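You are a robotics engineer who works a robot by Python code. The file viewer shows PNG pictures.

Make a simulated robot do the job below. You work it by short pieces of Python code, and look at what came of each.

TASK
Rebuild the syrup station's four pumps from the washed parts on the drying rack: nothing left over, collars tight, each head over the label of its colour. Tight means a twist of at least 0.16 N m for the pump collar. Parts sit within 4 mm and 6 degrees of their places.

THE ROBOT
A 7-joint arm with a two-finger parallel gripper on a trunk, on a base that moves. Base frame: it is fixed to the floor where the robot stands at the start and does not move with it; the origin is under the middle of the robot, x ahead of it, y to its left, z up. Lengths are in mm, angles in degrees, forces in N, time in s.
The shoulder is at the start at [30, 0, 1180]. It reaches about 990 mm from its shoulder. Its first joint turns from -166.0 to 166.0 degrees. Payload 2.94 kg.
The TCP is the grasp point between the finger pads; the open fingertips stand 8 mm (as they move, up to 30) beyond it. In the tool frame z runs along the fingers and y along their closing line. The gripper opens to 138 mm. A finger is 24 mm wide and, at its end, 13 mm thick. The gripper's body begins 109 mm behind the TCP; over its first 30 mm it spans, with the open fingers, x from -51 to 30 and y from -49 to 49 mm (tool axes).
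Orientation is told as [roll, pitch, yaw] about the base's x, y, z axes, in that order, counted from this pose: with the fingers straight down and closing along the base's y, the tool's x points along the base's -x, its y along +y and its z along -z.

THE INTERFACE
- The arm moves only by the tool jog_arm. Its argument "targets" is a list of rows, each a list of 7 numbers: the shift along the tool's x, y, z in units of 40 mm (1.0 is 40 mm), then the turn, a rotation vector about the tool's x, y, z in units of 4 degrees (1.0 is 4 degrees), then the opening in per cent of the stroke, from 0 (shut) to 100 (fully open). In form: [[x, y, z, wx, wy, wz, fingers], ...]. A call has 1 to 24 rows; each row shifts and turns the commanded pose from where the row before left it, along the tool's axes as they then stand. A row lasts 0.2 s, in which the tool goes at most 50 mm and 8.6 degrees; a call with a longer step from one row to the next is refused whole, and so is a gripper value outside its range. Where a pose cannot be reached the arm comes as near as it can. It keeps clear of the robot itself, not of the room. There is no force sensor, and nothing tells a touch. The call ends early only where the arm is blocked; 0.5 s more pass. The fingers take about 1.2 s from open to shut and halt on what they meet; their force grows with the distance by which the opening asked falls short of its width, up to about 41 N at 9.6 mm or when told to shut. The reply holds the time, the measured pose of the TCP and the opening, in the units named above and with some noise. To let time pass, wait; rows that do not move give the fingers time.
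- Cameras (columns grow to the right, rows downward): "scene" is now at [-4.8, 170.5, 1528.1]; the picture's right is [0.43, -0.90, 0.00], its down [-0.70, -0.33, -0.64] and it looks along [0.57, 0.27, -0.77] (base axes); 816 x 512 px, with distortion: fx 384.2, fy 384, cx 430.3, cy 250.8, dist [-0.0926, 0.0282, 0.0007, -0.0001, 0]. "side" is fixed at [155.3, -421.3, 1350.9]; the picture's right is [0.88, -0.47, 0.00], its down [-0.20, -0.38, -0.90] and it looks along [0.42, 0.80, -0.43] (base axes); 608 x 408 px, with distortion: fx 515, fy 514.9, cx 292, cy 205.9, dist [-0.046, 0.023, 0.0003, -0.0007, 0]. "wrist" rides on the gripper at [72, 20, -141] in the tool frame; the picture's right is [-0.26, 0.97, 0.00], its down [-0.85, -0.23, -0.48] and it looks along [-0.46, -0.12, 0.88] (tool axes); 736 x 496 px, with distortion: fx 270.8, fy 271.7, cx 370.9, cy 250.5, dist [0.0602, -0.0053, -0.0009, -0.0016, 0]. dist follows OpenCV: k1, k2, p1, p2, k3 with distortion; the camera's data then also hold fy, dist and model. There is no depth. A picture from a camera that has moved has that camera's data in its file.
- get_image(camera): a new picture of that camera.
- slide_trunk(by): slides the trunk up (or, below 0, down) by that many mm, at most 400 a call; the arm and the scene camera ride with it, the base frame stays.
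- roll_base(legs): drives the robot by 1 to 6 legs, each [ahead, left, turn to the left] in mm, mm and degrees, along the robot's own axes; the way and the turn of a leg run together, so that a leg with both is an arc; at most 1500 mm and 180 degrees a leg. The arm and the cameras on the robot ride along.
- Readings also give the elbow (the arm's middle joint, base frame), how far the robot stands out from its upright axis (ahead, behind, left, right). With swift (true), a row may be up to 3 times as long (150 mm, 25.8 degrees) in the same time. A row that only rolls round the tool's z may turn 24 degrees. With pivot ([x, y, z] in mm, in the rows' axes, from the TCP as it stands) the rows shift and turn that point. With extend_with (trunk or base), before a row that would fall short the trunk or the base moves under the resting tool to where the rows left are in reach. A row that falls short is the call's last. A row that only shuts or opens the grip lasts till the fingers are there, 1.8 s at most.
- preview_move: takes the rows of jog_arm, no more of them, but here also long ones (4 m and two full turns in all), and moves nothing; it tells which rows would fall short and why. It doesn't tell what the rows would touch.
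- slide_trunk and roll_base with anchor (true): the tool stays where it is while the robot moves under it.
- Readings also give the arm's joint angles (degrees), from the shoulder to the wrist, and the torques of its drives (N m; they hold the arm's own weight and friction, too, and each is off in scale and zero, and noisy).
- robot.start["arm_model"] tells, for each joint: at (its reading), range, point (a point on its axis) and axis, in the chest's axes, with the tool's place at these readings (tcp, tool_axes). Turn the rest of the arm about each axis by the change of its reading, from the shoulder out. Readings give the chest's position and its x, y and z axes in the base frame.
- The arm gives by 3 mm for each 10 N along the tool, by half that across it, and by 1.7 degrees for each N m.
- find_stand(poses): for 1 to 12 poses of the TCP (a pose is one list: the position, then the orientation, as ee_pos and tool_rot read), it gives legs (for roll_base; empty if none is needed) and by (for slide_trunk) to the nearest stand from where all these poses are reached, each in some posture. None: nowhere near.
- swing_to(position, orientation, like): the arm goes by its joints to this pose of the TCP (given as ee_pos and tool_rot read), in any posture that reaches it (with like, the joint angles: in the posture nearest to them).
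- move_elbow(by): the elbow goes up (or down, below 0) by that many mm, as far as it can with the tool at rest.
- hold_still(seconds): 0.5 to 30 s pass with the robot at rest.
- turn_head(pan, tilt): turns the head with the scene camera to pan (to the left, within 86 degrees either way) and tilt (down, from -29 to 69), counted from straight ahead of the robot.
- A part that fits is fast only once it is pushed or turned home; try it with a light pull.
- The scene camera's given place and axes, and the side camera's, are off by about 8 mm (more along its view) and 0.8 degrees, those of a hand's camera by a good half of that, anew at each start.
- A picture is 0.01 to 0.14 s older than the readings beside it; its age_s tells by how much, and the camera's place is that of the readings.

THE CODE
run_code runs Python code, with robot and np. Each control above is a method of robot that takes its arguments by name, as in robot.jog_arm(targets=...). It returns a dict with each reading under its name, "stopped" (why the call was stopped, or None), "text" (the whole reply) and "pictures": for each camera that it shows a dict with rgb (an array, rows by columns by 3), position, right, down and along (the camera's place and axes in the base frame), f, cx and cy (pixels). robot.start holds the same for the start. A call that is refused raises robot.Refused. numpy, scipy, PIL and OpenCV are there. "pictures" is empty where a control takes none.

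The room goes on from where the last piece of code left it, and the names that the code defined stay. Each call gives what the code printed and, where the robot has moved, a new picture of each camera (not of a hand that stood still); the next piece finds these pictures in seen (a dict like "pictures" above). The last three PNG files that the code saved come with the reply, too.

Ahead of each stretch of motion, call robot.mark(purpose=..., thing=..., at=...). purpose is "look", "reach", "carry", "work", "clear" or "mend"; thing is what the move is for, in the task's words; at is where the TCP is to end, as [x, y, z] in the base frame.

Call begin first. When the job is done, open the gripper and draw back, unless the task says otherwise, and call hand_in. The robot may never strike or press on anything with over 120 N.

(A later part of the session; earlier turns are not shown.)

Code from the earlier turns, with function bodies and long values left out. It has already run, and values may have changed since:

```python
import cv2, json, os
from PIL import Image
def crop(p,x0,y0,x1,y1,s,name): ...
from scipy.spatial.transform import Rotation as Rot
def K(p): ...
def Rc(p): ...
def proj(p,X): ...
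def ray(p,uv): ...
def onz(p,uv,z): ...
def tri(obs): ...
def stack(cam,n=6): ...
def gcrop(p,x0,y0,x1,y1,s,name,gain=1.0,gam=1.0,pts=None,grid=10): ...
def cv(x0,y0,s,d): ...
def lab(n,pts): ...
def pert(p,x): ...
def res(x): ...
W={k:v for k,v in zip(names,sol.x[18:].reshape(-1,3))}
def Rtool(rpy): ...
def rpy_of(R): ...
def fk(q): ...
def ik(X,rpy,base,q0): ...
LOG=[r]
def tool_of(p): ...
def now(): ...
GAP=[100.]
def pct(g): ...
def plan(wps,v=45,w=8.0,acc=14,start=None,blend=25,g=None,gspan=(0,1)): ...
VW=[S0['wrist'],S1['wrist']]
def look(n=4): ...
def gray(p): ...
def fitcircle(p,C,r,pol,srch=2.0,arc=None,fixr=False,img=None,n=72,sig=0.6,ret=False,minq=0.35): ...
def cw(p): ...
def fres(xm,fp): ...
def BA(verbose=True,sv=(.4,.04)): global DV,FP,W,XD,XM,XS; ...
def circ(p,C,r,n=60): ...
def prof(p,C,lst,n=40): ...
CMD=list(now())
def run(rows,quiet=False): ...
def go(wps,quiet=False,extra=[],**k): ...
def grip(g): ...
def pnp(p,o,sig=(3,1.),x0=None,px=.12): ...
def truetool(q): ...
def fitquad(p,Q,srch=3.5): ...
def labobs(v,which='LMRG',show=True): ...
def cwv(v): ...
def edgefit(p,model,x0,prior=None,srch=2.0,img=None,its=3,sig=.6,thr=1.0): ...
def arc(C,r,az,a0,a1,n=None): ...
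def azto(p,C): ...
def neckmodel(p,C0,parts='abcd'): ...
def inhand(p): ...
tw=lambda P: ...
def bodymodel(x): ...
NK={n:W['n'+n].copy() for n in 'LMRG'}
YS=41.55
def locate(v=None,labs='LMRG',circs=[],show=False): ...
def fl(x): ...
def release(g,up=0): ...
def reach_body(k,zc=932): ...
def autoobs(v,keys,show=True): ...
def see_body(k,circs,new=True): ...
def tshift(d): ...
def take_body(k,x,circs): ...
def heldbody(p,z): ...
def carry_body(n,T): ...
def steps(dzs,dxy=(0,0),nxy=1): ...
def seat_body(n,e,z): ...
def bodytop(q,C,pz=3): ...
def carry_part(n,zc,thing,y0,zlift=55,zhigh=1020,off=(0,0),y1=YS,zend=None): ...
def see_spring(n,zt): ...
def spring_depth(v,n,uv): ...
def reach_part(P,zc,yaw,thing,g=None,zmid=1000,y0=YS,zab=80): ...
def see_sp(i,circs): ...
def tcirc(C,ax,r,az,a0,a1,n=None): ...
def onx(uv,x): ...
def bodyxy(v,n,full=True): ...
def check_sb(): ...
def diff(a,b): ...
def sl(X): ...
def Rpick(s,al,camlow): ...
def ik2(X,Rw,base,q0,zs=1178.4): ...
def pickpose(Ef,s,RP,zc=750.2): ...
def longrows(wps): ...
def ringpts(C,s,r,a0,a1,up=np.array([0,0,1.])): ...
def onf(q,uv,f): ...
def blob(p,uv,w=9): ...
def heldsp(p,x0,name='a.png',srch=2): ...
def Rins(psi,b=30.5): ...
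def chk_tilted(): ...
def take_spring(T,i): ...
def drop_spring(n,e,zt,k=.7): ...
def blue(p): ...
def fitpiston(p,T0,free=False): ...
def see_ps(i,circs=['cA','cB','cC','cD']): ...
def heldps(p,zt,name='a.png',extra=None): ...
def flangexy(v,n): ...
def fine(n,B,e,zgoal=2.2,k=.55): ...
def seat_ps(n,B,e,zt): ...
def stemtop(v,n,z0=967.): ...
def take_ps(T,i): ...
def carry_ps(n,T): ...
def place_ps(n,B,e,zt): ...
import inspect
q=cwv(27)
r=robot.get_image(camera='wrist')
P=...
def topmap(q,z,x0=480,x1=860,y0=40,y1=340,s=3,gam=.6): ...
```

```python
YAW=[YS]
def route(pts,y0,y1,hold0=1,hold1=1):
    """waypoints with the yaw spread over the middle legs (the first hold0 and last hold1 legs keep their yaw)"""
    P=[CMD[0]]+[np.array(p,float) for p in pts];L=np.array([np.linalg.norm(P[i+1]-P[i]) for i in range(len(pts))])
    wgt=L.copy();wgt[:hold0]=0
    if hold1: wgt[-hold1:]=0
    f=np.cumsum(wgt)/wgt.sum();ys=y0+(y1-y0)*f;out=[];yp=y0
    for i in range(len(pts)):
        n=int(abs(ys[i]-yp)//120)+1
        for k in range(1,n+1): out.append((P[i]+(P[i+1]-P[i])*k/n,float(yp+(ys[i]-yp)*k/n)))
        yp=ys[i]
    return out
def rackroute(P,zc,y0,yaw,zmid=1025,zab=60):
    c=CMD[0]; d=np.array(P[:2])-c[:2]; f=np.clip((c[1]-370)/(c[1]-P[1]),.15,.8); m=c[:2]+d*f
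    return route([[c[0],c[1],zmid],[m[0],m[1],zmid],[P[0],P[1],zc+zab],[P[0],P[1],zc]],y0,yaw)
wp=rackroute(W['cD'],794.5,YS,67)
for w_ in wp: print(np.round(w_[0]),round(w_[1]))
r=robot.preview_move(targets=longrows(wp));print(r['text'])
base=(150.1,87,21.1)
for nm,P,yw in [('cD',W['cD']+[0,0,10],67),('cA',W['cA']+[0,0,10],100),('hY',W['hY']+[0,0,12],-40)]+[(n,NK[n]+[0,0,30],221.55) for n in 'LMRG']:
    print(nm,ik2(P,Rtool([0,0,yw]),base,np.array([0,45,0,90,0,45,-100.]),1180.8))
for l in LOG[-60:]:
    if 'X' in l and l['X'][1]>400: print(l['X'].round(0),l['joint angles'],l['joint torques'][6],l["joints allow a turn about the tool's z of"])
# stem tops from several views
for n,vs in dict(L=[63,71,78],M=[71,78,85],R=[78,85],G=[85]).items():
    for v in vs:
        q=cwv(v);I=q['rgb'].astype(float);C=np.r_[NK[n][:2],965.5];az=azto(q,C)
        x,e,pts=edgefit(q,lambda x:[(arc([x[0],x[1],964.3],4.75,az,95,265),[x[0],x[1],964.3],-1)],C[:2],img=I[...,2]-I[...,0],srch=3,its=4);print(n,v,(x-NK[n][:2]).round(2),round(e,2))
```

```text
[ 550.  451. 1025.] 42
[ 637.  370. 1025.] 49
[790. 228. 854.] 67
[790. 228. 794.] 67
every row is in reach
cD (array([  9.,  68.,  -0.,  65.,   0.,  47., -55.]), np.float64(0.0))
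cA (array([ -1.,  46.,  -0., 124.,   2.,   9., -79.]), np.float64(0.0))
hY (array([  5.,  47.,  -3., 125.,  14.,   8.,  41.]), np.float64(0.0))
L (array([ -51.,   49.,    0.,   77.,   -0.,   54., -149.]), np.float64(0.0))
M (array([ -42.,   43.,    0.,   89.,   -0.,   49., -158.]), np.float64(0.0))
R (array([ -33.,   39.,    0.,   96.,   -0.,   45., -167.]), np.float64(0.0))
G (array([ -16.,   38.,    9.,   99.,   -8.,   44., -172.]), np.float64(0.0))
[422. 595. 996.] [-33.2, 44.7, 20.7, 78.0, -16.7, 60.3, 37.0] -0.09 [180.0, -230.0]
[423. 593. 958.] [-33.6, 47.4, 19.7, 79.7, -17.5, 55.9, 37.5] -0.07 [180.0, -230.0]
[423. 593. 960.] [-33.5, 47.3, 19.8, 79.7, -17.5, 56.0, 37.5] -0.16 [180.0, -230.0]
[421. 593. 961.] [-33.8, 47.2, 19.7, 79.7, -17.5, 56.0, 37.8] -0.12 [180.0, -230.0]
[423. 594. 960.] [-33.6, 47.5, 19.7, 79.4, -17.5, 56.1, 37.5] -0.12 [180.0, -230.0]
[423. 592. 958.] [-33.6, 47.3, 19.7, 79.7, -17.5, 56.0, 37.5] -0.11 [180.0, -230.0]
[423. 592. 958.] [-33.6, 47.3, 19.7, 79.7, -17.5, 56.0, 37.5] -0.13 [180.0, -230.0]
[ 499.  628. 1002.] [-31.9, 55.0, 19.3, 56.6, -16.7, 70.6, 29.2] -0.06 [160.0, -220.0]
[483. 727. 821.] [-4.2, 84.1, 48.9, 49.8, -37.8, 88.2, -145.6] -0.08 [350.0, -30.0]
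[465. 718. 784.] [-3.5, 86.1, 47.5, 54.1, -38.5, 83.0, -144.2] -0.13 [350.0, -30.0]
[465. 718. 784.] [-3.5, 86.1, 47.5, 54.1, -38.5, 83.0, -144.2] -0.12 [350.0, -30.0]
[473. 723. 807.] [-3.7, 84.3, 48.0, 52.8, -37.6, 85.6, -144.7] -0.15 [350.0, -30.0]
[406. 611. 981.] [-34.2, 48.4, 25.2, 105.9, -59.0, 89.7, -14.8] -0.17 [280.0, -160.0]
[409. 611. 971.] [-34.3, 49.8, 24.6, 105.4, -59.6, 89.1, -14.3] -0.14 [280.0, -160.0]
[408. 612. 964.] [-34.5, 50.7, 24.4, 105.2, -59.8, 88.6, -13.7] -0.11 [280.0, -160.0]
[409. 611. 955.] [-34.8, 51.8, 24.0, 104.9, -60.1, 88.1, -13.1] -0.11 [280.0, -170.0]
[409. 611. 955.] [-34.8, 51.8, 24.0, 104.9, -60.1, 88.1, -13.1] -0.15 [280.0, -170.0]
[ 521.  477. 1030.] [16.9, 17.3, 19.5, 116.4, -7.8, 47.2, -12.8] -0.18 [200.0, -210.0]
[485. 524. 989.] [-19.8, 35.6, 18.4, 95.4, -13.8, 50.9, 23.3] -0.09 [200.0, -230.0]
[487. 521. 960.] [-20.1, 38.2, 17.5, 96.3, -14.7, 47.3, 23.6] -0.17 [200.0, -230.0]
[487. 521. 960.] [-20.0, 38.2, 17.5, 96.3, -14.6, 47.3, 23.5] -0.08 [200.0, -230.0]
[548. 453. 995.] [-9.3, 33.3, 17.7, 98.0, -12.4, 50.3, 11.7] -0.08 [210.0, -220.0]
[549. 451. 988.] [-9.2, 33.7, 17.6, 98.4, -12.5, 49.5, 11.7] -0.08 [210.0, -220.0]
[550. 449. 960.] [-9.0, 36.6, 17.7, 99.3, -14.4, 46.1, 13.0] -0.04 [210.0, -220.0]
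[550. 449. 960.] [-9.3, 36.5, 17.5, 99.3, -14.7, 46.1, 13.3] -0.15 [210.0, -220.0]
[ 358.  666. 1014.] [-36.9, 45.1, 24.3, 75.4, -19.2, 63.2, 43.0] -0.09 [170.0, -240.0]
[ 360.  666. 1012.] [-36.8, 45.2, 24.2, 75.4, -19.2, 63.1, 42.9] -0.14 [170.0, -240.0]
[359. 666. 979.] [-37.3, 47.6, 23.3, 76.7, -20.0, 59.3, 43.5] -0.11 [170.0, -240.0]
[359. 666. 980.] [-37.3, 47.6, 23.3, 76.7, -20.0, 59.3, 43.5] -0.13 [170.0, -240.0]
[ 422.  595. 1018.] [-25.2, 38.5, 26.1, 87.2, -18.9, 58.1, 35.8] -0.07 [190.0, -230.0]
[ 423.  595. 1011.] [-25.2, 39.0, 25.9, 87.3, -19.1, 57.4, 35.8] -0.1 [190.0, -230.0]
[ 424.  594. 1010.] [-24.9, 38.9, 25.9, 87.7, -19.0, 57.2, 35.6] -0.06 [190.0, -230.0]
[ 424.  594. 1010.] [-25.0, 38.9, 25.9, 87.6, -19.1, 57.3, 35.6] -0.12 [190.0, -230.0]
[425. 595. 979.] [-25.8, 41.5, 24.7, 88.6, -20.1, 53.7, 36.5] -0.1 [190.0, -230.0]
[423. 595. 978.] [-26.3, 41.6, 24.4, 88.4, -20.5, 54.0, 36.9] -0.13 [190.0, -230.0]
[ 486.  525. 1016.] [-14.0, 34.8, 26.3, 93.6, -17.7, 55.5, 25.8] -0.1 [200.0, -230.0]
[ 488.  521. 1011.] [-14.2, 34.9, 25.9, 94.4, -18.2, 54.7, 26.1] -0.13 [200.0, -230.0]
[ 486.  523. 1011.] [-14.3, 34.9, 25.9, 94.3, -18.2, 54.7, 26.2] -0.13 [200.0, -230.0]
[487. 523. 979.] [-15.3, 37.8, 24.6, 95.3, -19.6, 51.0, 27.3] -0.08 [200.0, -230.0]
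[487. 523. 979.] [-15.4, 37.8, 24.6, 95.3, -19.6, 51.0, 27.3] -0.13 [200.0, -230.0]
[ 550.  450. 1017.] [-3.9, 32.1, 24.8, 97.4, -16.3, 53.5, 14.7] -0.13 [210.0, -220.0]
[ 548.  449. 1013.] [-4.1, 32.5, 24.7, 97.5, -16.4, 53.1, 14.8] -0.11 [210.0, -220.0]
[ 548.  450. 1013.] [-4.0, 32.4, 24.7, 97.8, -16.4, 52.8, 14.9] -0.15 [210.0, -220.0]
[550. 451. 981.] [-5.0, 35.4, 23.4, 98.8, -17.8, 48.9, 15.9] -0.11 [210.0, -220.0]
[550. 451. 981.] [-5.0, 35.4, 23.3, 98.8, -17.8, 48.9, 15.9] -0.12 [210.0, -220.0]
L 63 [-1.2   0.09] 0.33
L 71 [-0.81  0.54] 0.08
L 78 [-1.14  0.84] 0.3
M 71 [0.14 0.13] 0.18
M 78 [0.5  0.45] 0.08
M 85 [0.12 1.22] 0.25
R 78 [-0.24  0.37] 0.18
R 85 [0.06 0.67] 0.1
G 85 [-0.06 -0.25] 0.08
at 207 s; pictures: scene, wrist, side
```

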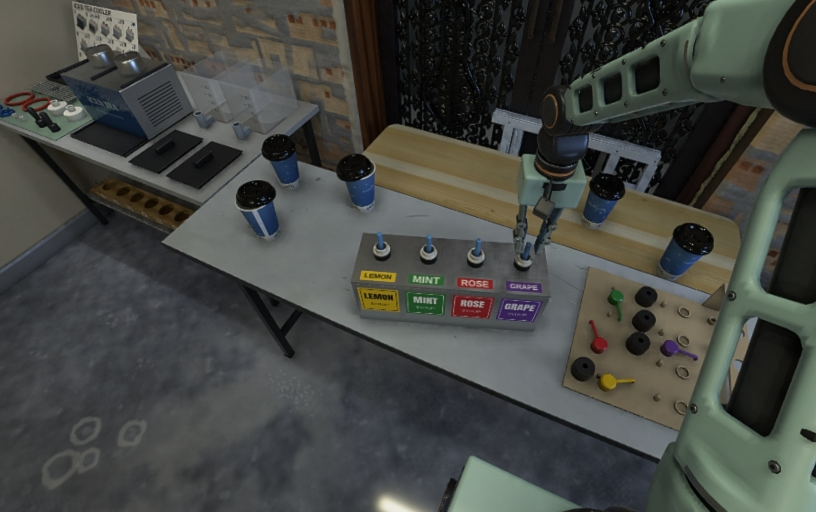

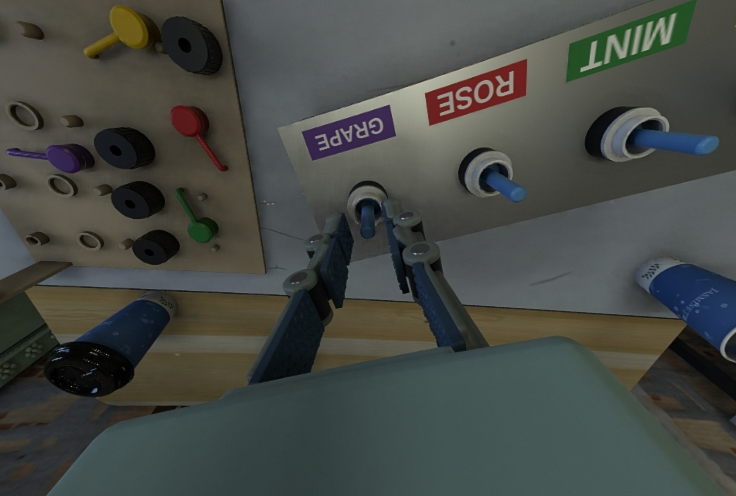

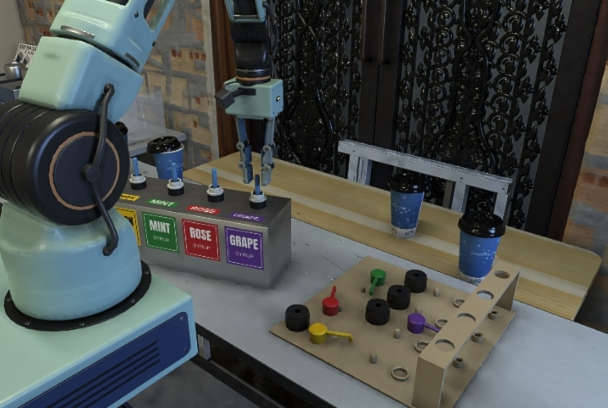

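```python
ST=dict(L=NK['L']+[-1.0,.3,50.8],M=NK['M']+[.2,.2,50.8],R=NK['R']+[-.1,.45,50.5],G=NK['G']+[0,-.2,50.6])
def reach2(P,zc,yaw,thing,g,zmid=1025,zab=60):
    robot.mark(purpose='reach',thing=thing,at=[float(P[0]),float(P[1]),float(zc)])
    r=go(rackroute(P,zc,YAW[0],yaw,zmid,zab),v=46,acc=8,blend=30,g=pct(g),gspan=(.1,.6));YAW[0]=yaw;return r
def holefit(q,C,srch=3.5):
    C,r_,e=fitcircle(q,C,5.5,1,srch=srch);return C,r_,e
def see_col(k,others):
    p=look()
    if others: X,R,q=locate(labs='',circs=others,show=True)
    else: q=cw(p);X,R=truetool(q)
    C,r_,e=holefit(q,W[k]);T=R.T@(C-X);print('collar',(C-W[k]).round(2),'r',round(r_,2),round(e,2),'in tool',T.round(2))
    gcrop(p,290,160,450,300,6,'a.png',gam=.55,pts=np.vstack([circ(q,C,5.5,24),circ(q,C,20.5,60),circ(q,C-[0,0,32],20.7,60)]));return T
r=reach2(W['cD']+[-.3,.2,0],794,67,'collar',57)
T=see_col('cD',['cA','cB','cC','cD'])
```

```text
t 210.2 tcp [789.64 229.37 797.11] [-0.12 -0.13 66.88] -cmd [0.02 1.4  3.11] [ 0.07 -0.16 -0.12] gap 56.8 
   q [20.3, 69.7, 21.2, 65.9, -26.7, 48.8, -40.1] tau [-1.01, -21.55, 3.02, -4.62, -0.05, 0.14, -0.06]
view 86
86 cC [0.56 0.7  0.  ] 5.73 0.06
86 cD [1.1  0.79 0.  ] 5.67 0.15
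located [788.94 228.93 795.98] [-0.12 -0.13 66.9 ] n 2 rms 0.07 dv [ 0.26 -1.22  0.62 -0.   -0.01  0.01] true-cmd [-0.68  0.96  1.98]
collar [ 0.05 -0.05  0.  ] r 5.63 0.15 in tool [ 0.74 -1.4  11.52]
at 210 s; pictures: scene, wrist, side, a.png
```

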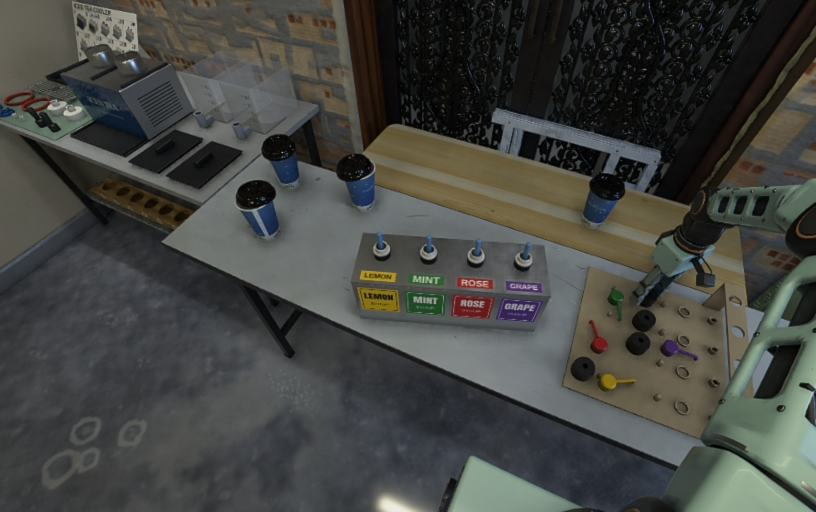

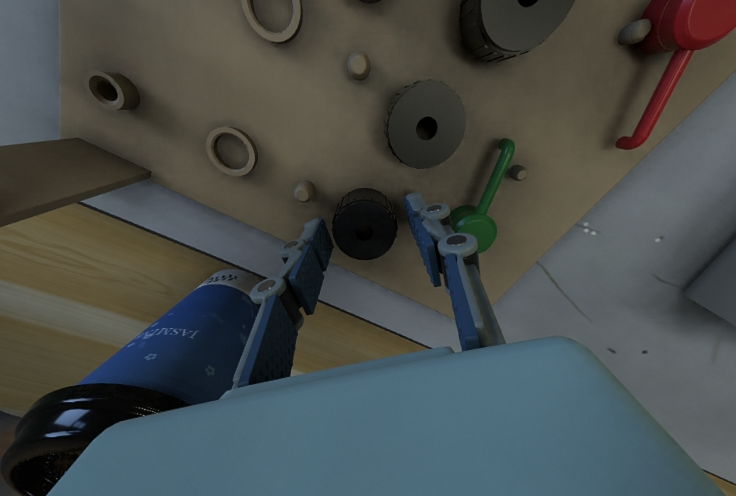

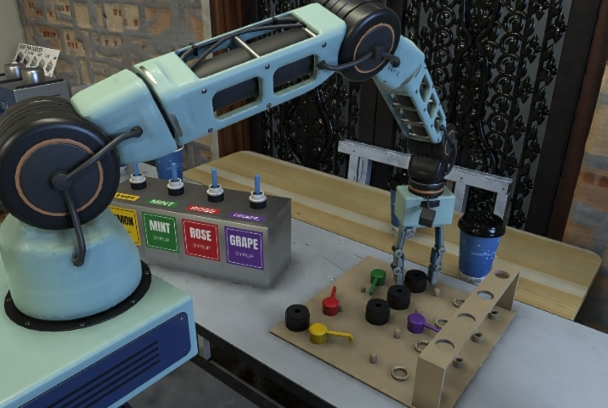

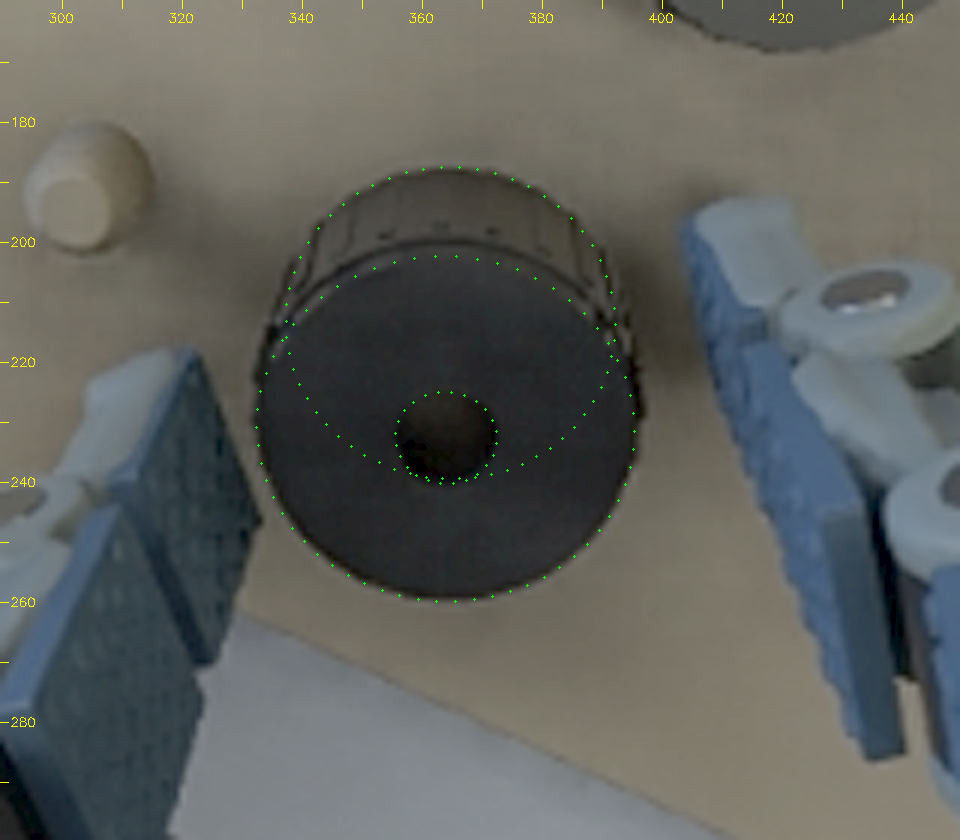

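```python
def heldcol(p,z0):
    qh=inhand(p)
    def m(x):
        Tp=np.array([x[0],x[1],x[2]]);Bt=Tp+[0,0,32];az=azto(qh,Tp)
        return [(arc(Tp,5.62,az,0,354),Tp,1),(arc(Tp,20.45,az,125,235),Tp,1),(arc(Bt,20.7,az,-50,50),Bt,1)]
    x,e,pts=edgefit(qh,m,np.array([0,0,z0]),prior=np.array([3,3,2.]),srch=2.5,thr=.4);print('held collar',x.round(2),round(e,2))
    return x,proj(qh,np.vstack([a[0] for a in m(x)]))
print('before',heldcol(VW[86],11.5)[0])
def take_col(T,others,g=38.6):
    d=np.array([T[0]*.6,(T[1]-.1)*.7,(T[2]-9.5)*.8])
    r=go([(tshift(d),YAW[0])],g=pct(49),extra=grip(pct(g)))
    p=look();z0=T[2]-d[2]
    if others: X,R,q=locate(labs='',circs=others);z0=X[2]-784.5
    T,P=heldcol(p,z0);print('z0',round(z0,2));gcrop(p,290,160,450,300,6,'a.png',gam=.55,pts=P);return T,r['finger_gap']
T,g=take_col(T,['cA','cB','cC'])
```

```text
held collar [ 1.19 -1.21 10.6 ] 0.23
before [ 1.18657045 -1.20891201 10.60063441]
t 210.9 tcp [789.35 227.53 792.6 ] [-0.14 -0.12 66.89] -cmd [-1.06  0.38  0.22] [ 0.05 -0.17 -0.11] gap 42.8 
   q [20.3, 70.0, 21.1, 65.6, -26.8, 48.7, -40.2] tau [-0.75, -21.48, 3.04, -4.55, -0.06, 0.17, -0.09]
view 87
located [789.57 228.38 792.74] [-0.14 -0.12 66.89] n 1 rms 0.01 dv [ 0.35  0.76  0.26  0.   -0.   -0.  ] true-cmd [-0.84  1.23  0.36]
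held collar [1.06 0.15 8.61] 0.25
z0 8.24
at 211 s; pictures: scene, wrist, side, a.png
```

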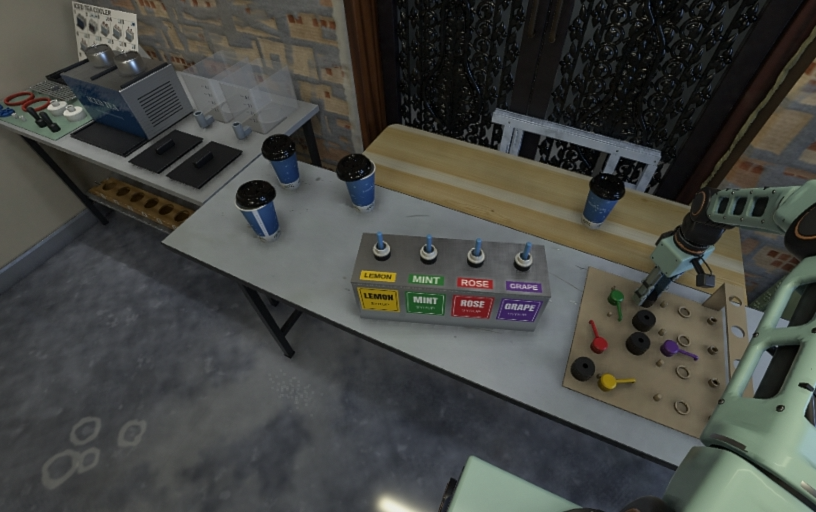

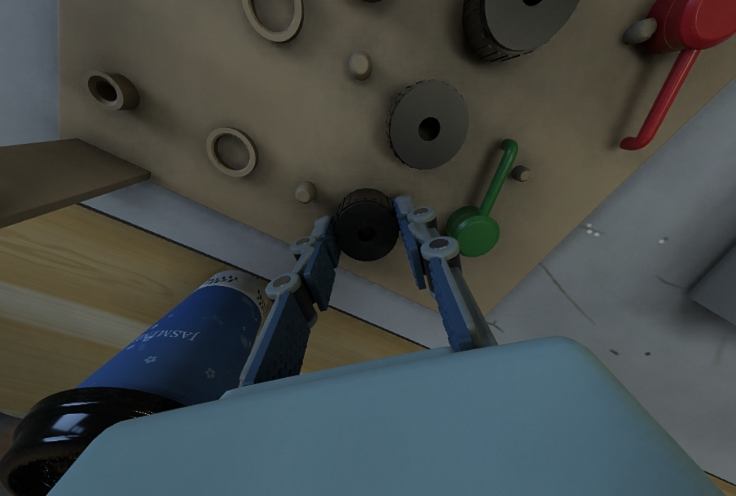

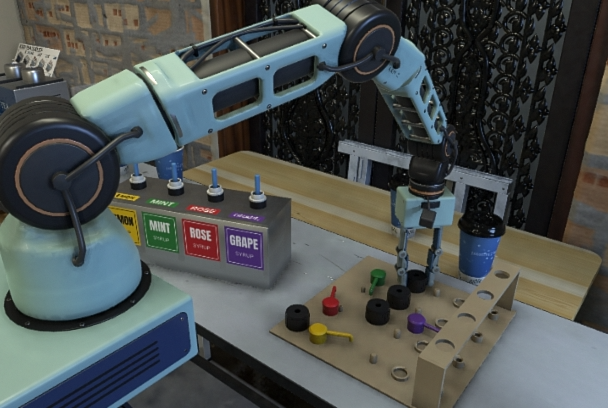

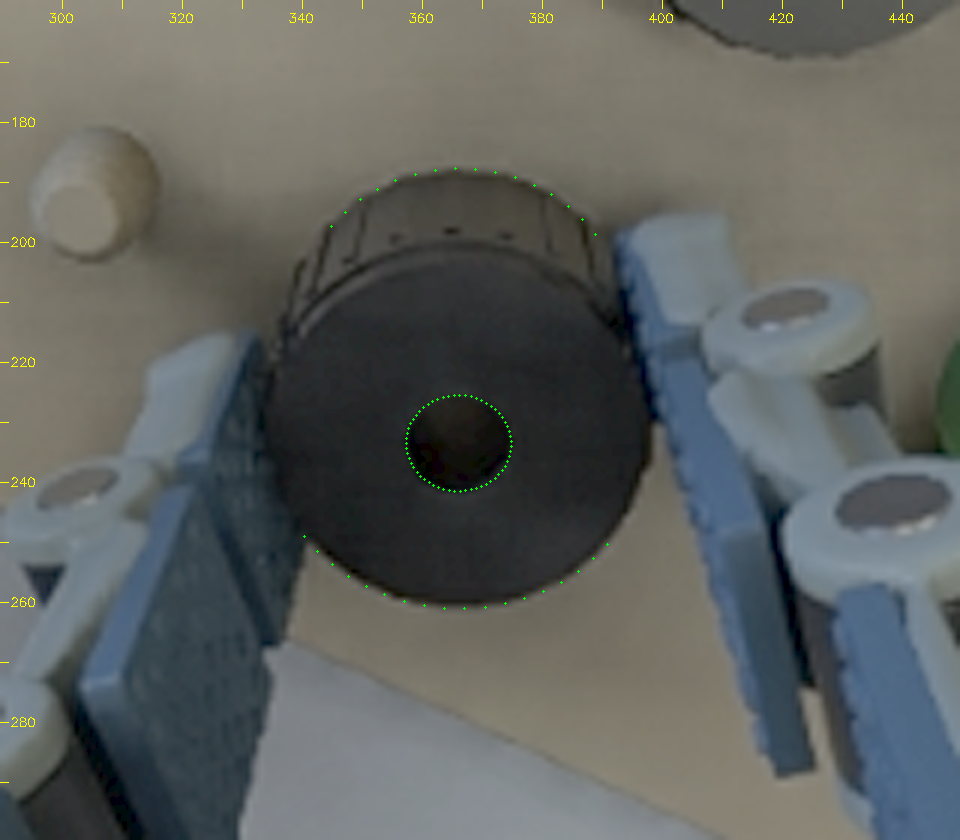

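```python
def carry2(n,zc,thing,y1,off,zend,zlift=45,zhigh=1032):
    N=ST[n]; robot.mark(purpose='carry',thing=thing,at=[float(N[0]),float(N[1]),float(zend)])
    c=CMD[0]; t=N[:2]-(Rtool([0,0,y1])@[off[0],off[1],0])[:2]+[1.1,.3]; d=t-c[:2]; L=np.linalg.norm(d); m=c[:2]+d/L*min(130,L*.35)
    r=go(route([[c[0],c[1],c[2]+zlift],[m[0],m[1],zhigh],[t[0],t[1],zhigh],[t[0],t[1],zc]],YAW[0],y1),v=46,w=8.3,acc=8,blend=22);YAW[0]=y1;return r
r=carry2('L',1004,'collar onto the lemon pump',240,T,941)
print(r["joints allow a turn about the tool's z of"])
p=look();T,P=heldcol(p,T[2]);X,R,q=locate(show=True)
gcrop(p,290,160,450,300,6,'a.png',gam=.55,pts=np.vstack([P,circ(q,NK['L']+[0,-.5,0],16.9,60)]))
print('hole - stem top',(X+R@T-ST['L']).round(2))
```

```text
t 217.3 tcp [ 356.54  664.37 1002.94] [   0.24    0.3  -120.19] -cmd [-2.25 -1.85 -1.06] [ 0.14 -0.36 -0.19] gap 42.8 
   q [-18.7, 59.0, 61.6, 76.3, -52.0, 74.1, -137.2] tau [-0.72, -17.52, 6.68, -4.41, -0.01, 0.14, -0.13]
[360.0, -40.0]
view 88
held collar [1.34 0.23 7.91] 0.39
88 L skip 9
88 M skip 9
88 R [-0.17  2.15] [21.7 69.1 21.7 69.2] 0.15
88 G skip 9
located [ 356.52  663.57 1004.32] [   0.25    0.29 -120.2 ] n 4 rms 0.08 dv [ 0.52  1.12 -0.95  0.01 -0.01 -0.02] true-cmd [-2.27 -2.64  0.32]
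hole - stem top [-0.9  -2.12 30.91]
at 217 s; pictures: scene, wrist, side, a.png
```

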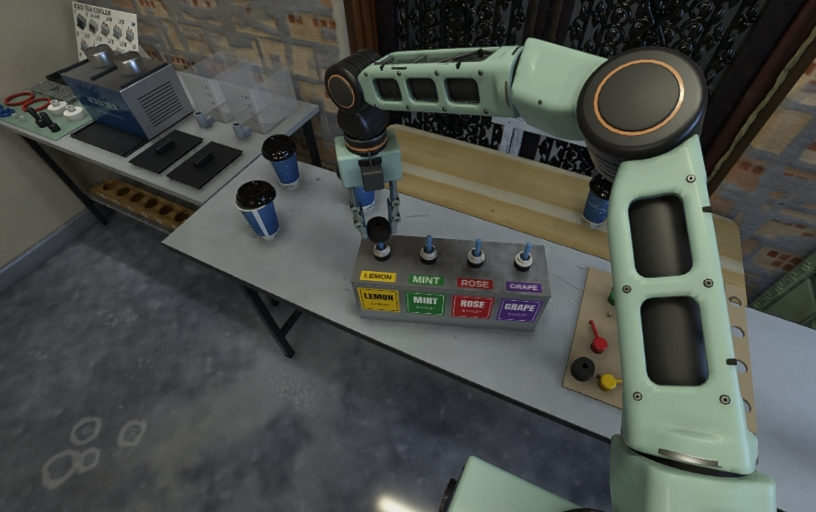

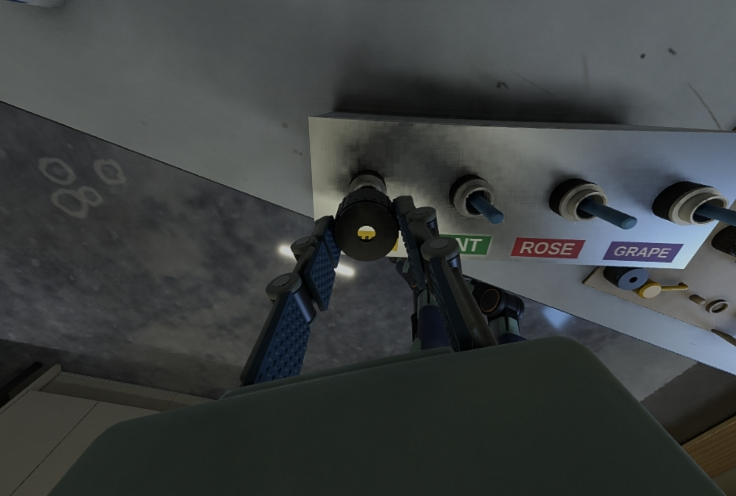

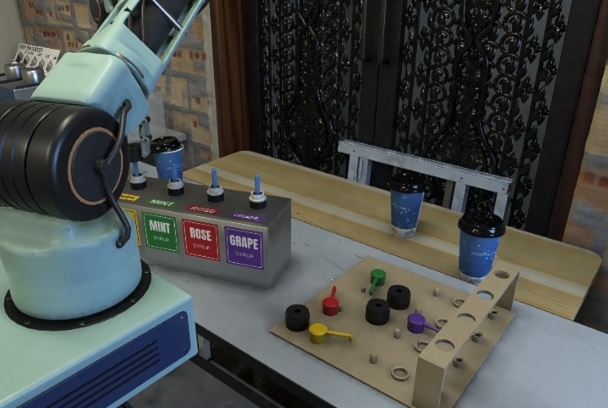

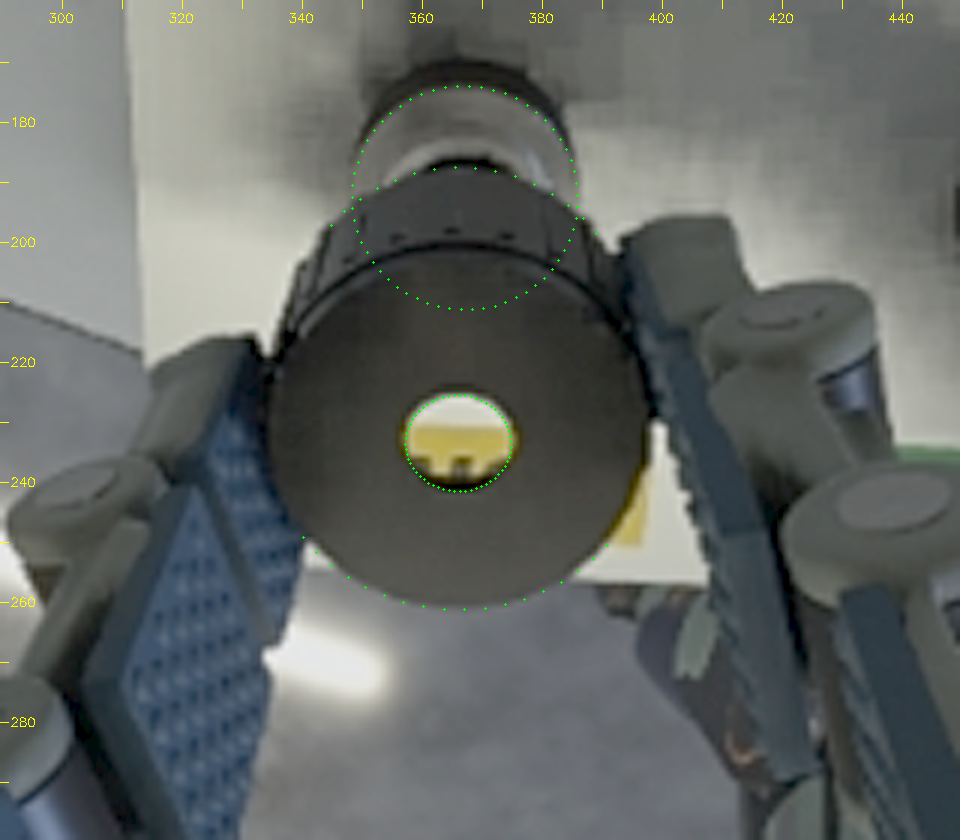

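```python
T=np.array([1.1,.18,8.4])
def colerr(n,T,name='a.png'):
    p=look();X,R,q=locate();v=len(VW)-1
    e=X+R@T-ST[n]
    C=NK[n].copy();az=azto(q,C);hb=X[2]-T[2]-32-C[2];half=np.degrees(np.arccos(np.clip((21.5-.3*hb)/16.9,-1,.9)))
    x,ee,pts=edgefit(q,lambda x:[(arc([x[0],x[1],C[2]],16.9,az,-min(half-8,55),min(half-8,55),14),[x[0],x[1],C[2]],-1)],C[:2]+[0,-.4],prior=np.array([2.,2.]))
    print('hole - stem top',e.round(2),'flange - neck',(x-C[:2]).round(2),round(ee,2))
    gcrop(p,290,160,450,300,6,name,gam=.55,pts=np.vstack([circ(inhand(p),T,5.62,24),circ(q,np.r_[x,C[2]],16.9,60),circ(q,ST[n]-[0,0,1.2],4.75,20)]));return e
e=X+R@T-ST['L'];dz=e[2]-6.5
run(steps([dz*.2,dz*.35,dz*.3,dz*.15],-e[:2]*.65,3));e=colerr('L',T)
```

```text
t 218.6 tcp [356.33 666.07 980.12] [   0.21    0.25 -119.74] -cmd [-3.15 -1.64  0.04] [ 0.11 -0.31  0.26] gap 42.8 
   q [-19.3, 60.8, 60.2, 76.6, -53.2, 71.9, -137.2] tau [-0.12, -18.57, 6.84, -3.64, -0.1, 0.14, -0.1]
view 89
located [357.26 666.14 979.96] [   0.22    0.25 -119.74] n 4 rms 0.07 dv [ 0.59 -0.68 -0.19 -0.   -0.01 -0.01] true-cmd [-2.22 -1.57 -0.12]
hole - stem top [-0.34  0.27  6.07] flange - neck [-0.28  0.09] 0.13
at 219 s; pictures: scene, wrist, side, a.png
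```

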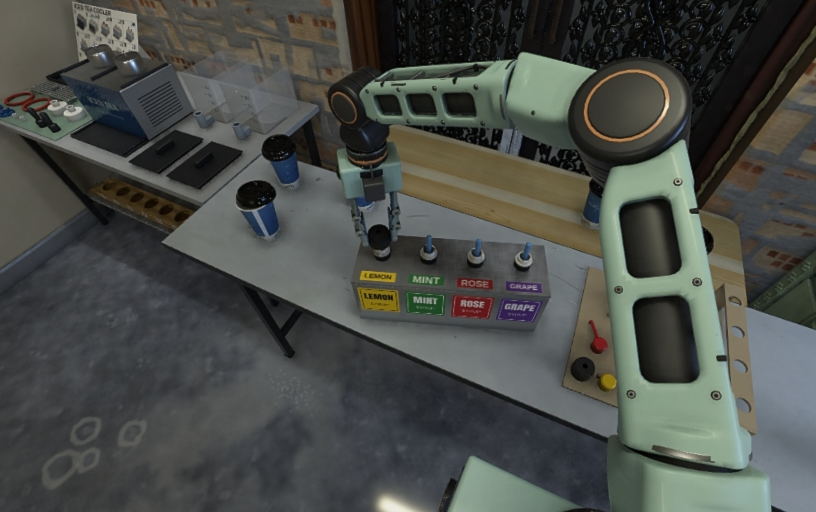

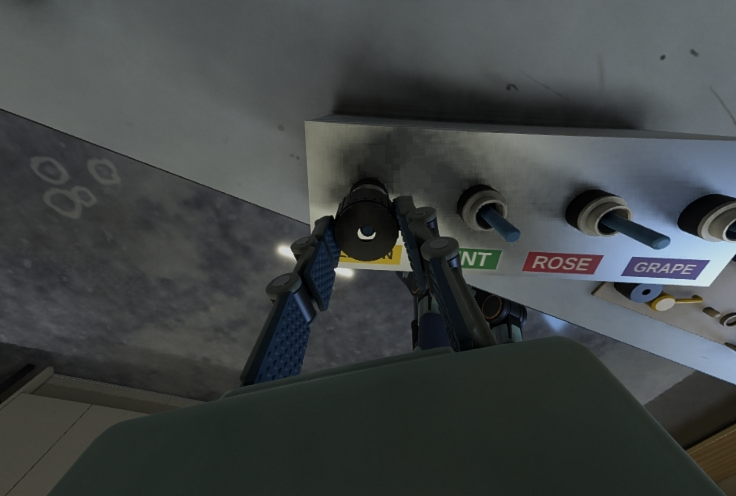

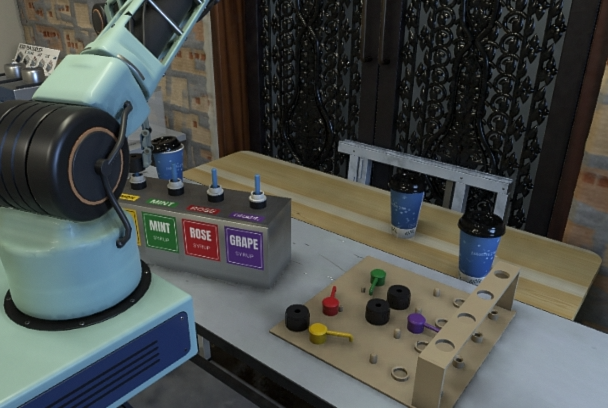

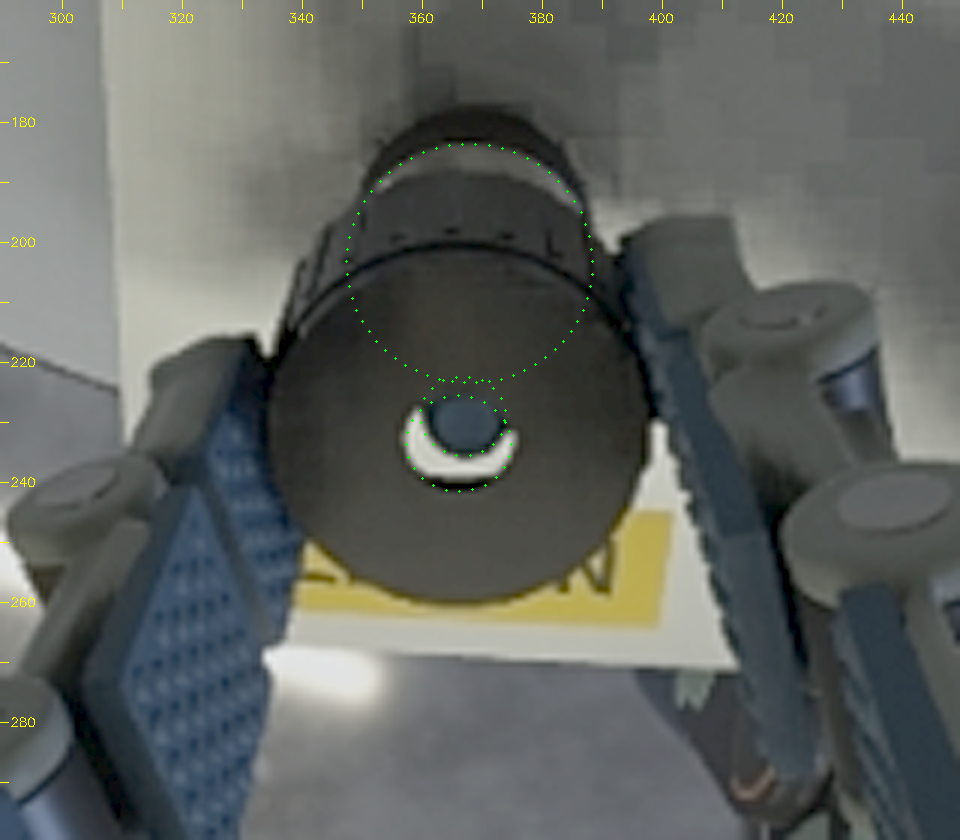

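```python
def state(n,T,name='a.png',k=6):
    p=look(k);X,R,q=locate();Tn,P=heldcol(p,T[2]);c=X+R@T
    rd=[r['joint torques'] for r in p['reads'] if 'joint torques' in r]
    print('collar top - neck',(c-NK[n]).round(2),'bottom z',round(c[2]-32,2),'tau',np.mean(rd,0).round(2) if rd else None)
    gcrop(p,290,160,450,300,5,name,gam=.55,pts=np.vstack([P,circ(q,np.r_[NK[n][:2],ST[n][2]-1.2],4.75,20)]));return c
print(VW[-1]['reads'][0])
run(steps([1,2,3,4],-e[:2]*.4)+steps([6,5,3,2,1.5],(.7,-.4),2));c=state('L',T)
```

```text
{'stopped': None, 'taken': ''}
t 220.8 tcp [358.15 666.24 951.43] [   0.26    0.14 -119.69] -cmd [-2.16 -0.96 -1.15] [-0.   -0.3   0.31] gap 42.8 
   q [-19.8, 63.0, 58.4, 76.8, -54.5, 69.5, -136.8] tau [-0.75, -18.46, 7.1, -4.53, -0.28, -0.21, -0.16]
view 90
located [359.03 666.41 952.29] [   0.27    0.14 -119.69] n 4 rms 0.05 dv [ 0.46 -0.24 -1.11 -0.   -0.01 -0.  ] true-cmd [-1.29 -0.79 -0.29]
held collar [1.04 0.   9.36] 0.51
collar top - neck [ 0.43  0.83 29.19] bottom z 911.89 tau None
at 221 s; pictures: scene, wrist, side, a.png
```

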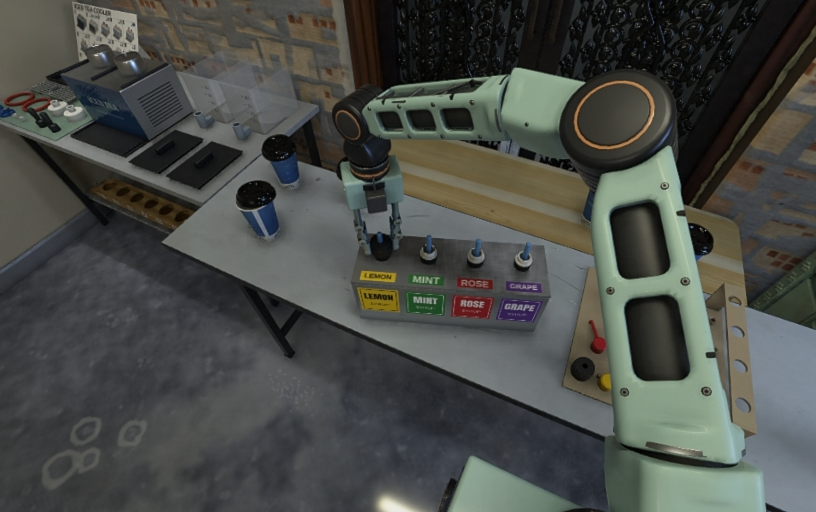

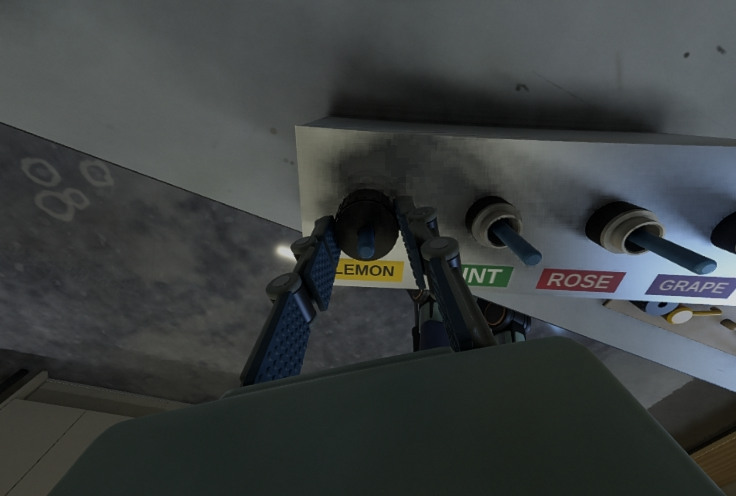

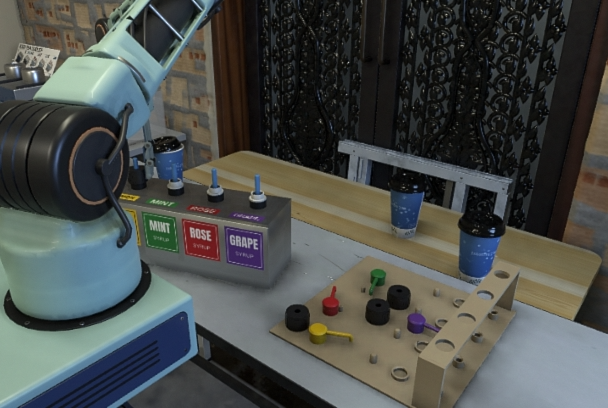

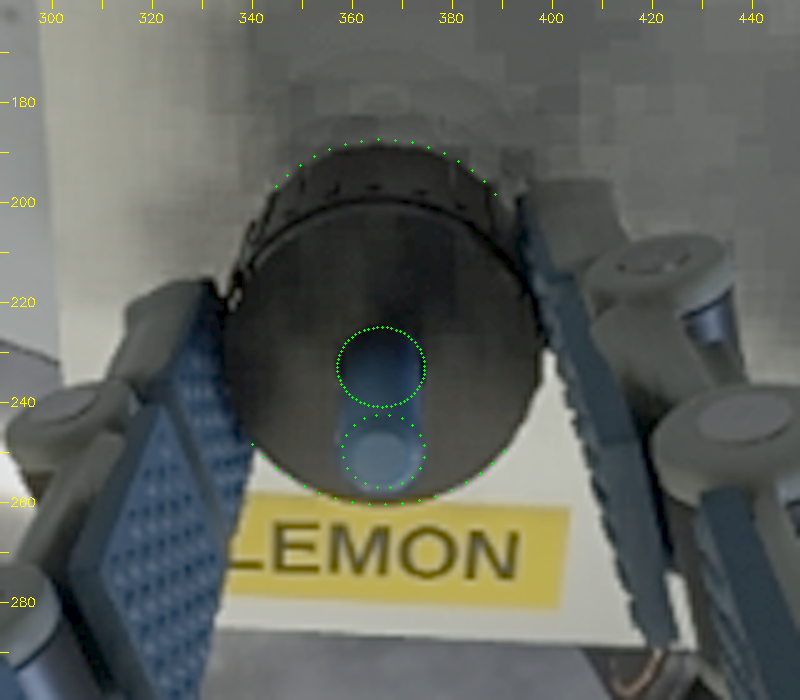

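```python
robot.mark(purpose='work',thing='screw the lemon collar tight',at=[359.4,666.4,941])
run(steps([2,2,1.5,1],(-.25,-.5),2));c=state('L',T)
```

```text
t 221.8 tcp [358.9  666.15 950.11] [   0.22    0.49 -119.7 ] -cmd [-1.17 -0.56  4.03] [ 0.32 -0.44  0.3 ] gap 42.8 
   q [-19.7, 62.9, 58.3, 77.3, -54.6, 69.0, -136.6] tau [-1.38, -13.19, 4.31, -2.2, -0.15, -0.16, -0.08]
view 91
located [358.76 665.93 951.21] [   0.24    0.48 -119.7 ] n 4 rms 0.06 dv [ 0.02  0.72 -0.86  0.01 -0.01 -0.01] true-cmd [-1.31 -0.77  5.14]
held collar [0.93 0.28 8.92] 0.32
collar top - neck [ 0.17  0.39 28.12] bottom z 910.82 tau None
at 222 s; pictures: scene, wrist, side, a.png
```

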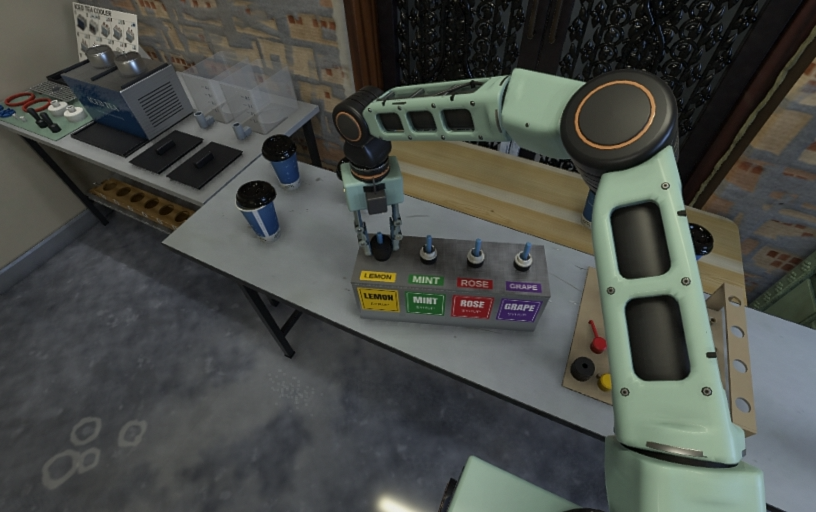

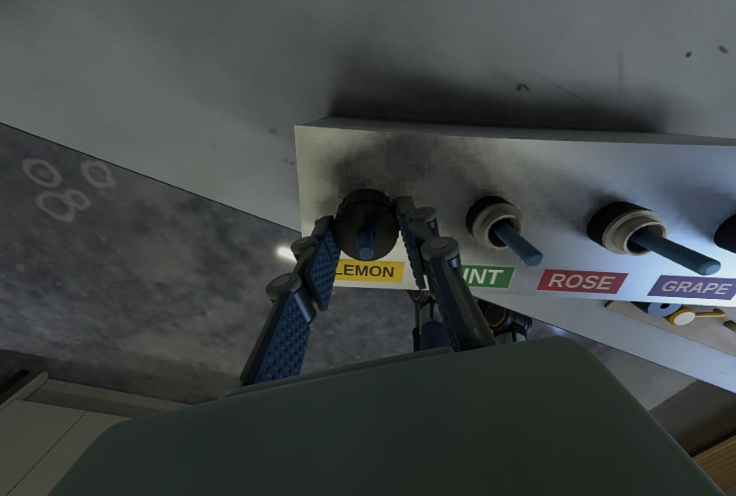

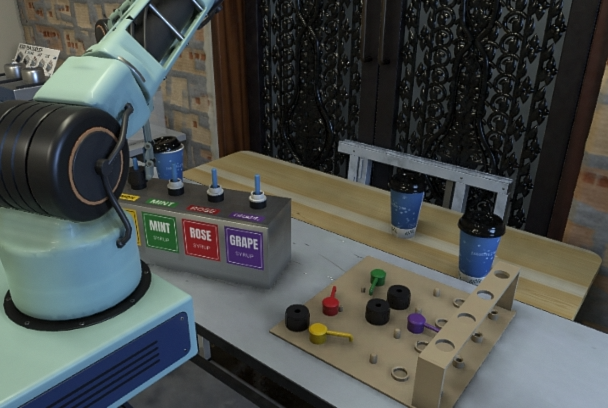

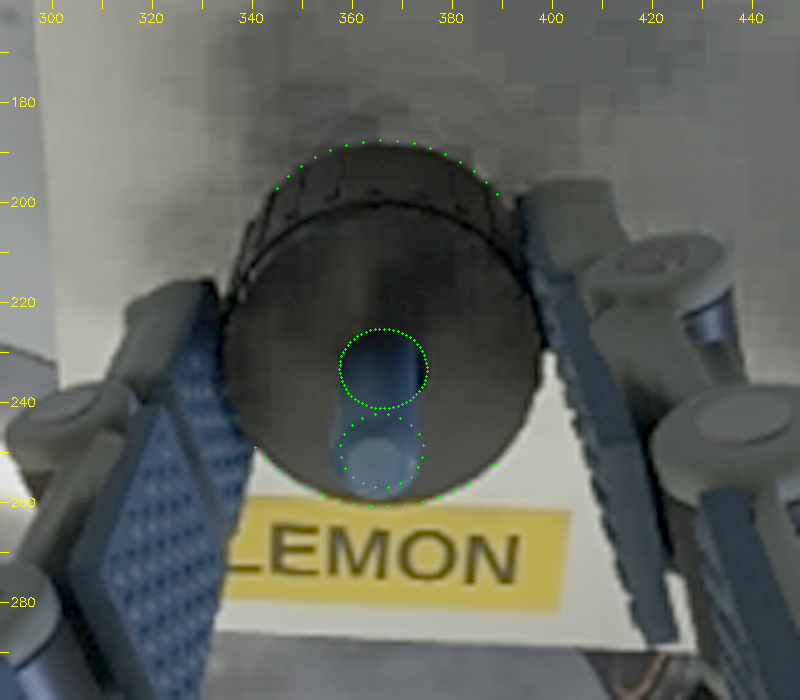

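```python
def roll(angs,pv=(0,0),feed=0.,quiet=False,g=None):
    """clockwise (from above) rolls about the tool's z through the point pv; feed in mm per degree"""
    pv=np.array([pv[0],pv[1],0.]);rows=[[0,0,float(feed*a/40),0,0,float(a/4),GAP[0] if g is None else g] for a in angs]
    kw=dict(pivot=[float(a) for a in pv]) if np.linalg.norm(pv)>0 else {}
    if feed and max(np.abs(angs))>8.6: kw['swift']=True
    r=robot.jog_arm(targets=rows,**kw);LOG.append({k:v for k,v in r.items() if k!='pictures'});GAP[0]=rows[-1][6]
    for w in rows:
        P=CMD[0]+CMD[1]@(pv+np.array(w[:3])*40);CMD[1]=CMD[1]@Rot.from_rotvec(np.radians(np.array(w[3:6])*4)).as_matrix();CMD[0]=P-CMD[1]@pv
    YAW[0]-=float(np.sum(angs))
    if r['stopped']: print('STOPPED',r['stopped'],r['text'])
    X,R=now();LOG[-1]['X']=X;LOG[-1]['R']=R;LOG[-1]['cmd']=(CMD[0].copy(),CMD[1].copy())
    if not quiet: print('t',r['t'],'yaw',round(YAW[0],1),'tcp',X.round(2),'-cmd',(X-CMD[0]).round(2),np.degrees(Rot.from_matrix(R@CMD[1].T).as_rotvec()).round(2),'gap',r['finger_gap'],'\n   q',r['joint angles'],'tau',r['joint torques'],r["joints allow a turn about the tool's z of"])
    return r
r=roll([10,20,24,24,12],pv=(1,.2));print(r['text'])
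p=look();Tn,P=heldcol(p,T[2]);gcrop(p,290,160,450,300,5,'a.png',gam=.55)
try: X,R,q=locate(show=True);print((X+R@T-NK['L']).round(2))
except Exception as ex: print(ex)
```

```text
t 223.2 yaw 150.0 tcp [359.03 666.82 949.72] -cmd [-0.95 -1.32  3.64] [ 0.32 -0.09  0.24] gap 42.8 
   q [-26.3, 56.2, 43.6, 76.9, -40.3, 62.4, -53.6] tau [-1.06, -16.78, 4.24, -4.29, -0.26, -0.7, -0.14] [280.0, -130.0]
t: 223.2
ee_pos: [358.3, 666.6, 950.8]
tool_rot: [-0.4, 0.0, 150.1]
finger_gap: 42.8
joint angles: [-26.3, 56.2, 43.6, 76.9, -40.3, 62.4, -53.6]
joint torques: [-1.06, -16.78, 4.24, -4.29, -0.26, -0.7, -0.14]
elbow: [374.1, 342.5, 1360.3]
joints allow a turn about the tool's z of: [280.0, -130.0]
trunk travel left (down, up): [-401.0, 53.0]
robot x, y, heading: [151.7, 86.4, 21.1]
stands out: [459.0, 283.0, 519.0, 283.0]
chest position: [150.8, 85.3, 1180.9]
chest axes: [[0.933, 0.36, 0.0006], [-0.36, 0.933, 0.0007], [-0.0003, -0.0008, 1.0]]
head pan, tilt: [25.3, 50.5]
view 92
held collar [1.04 0.07 8.5 ] 0.31
92 L skip 9
92 M skip 9
92 R skip 9
92 G skip 9
operands could not be broadcast together with shapes (1,0) (3,)
at 223 s; pictures: scene, wrist, side, a.png
```

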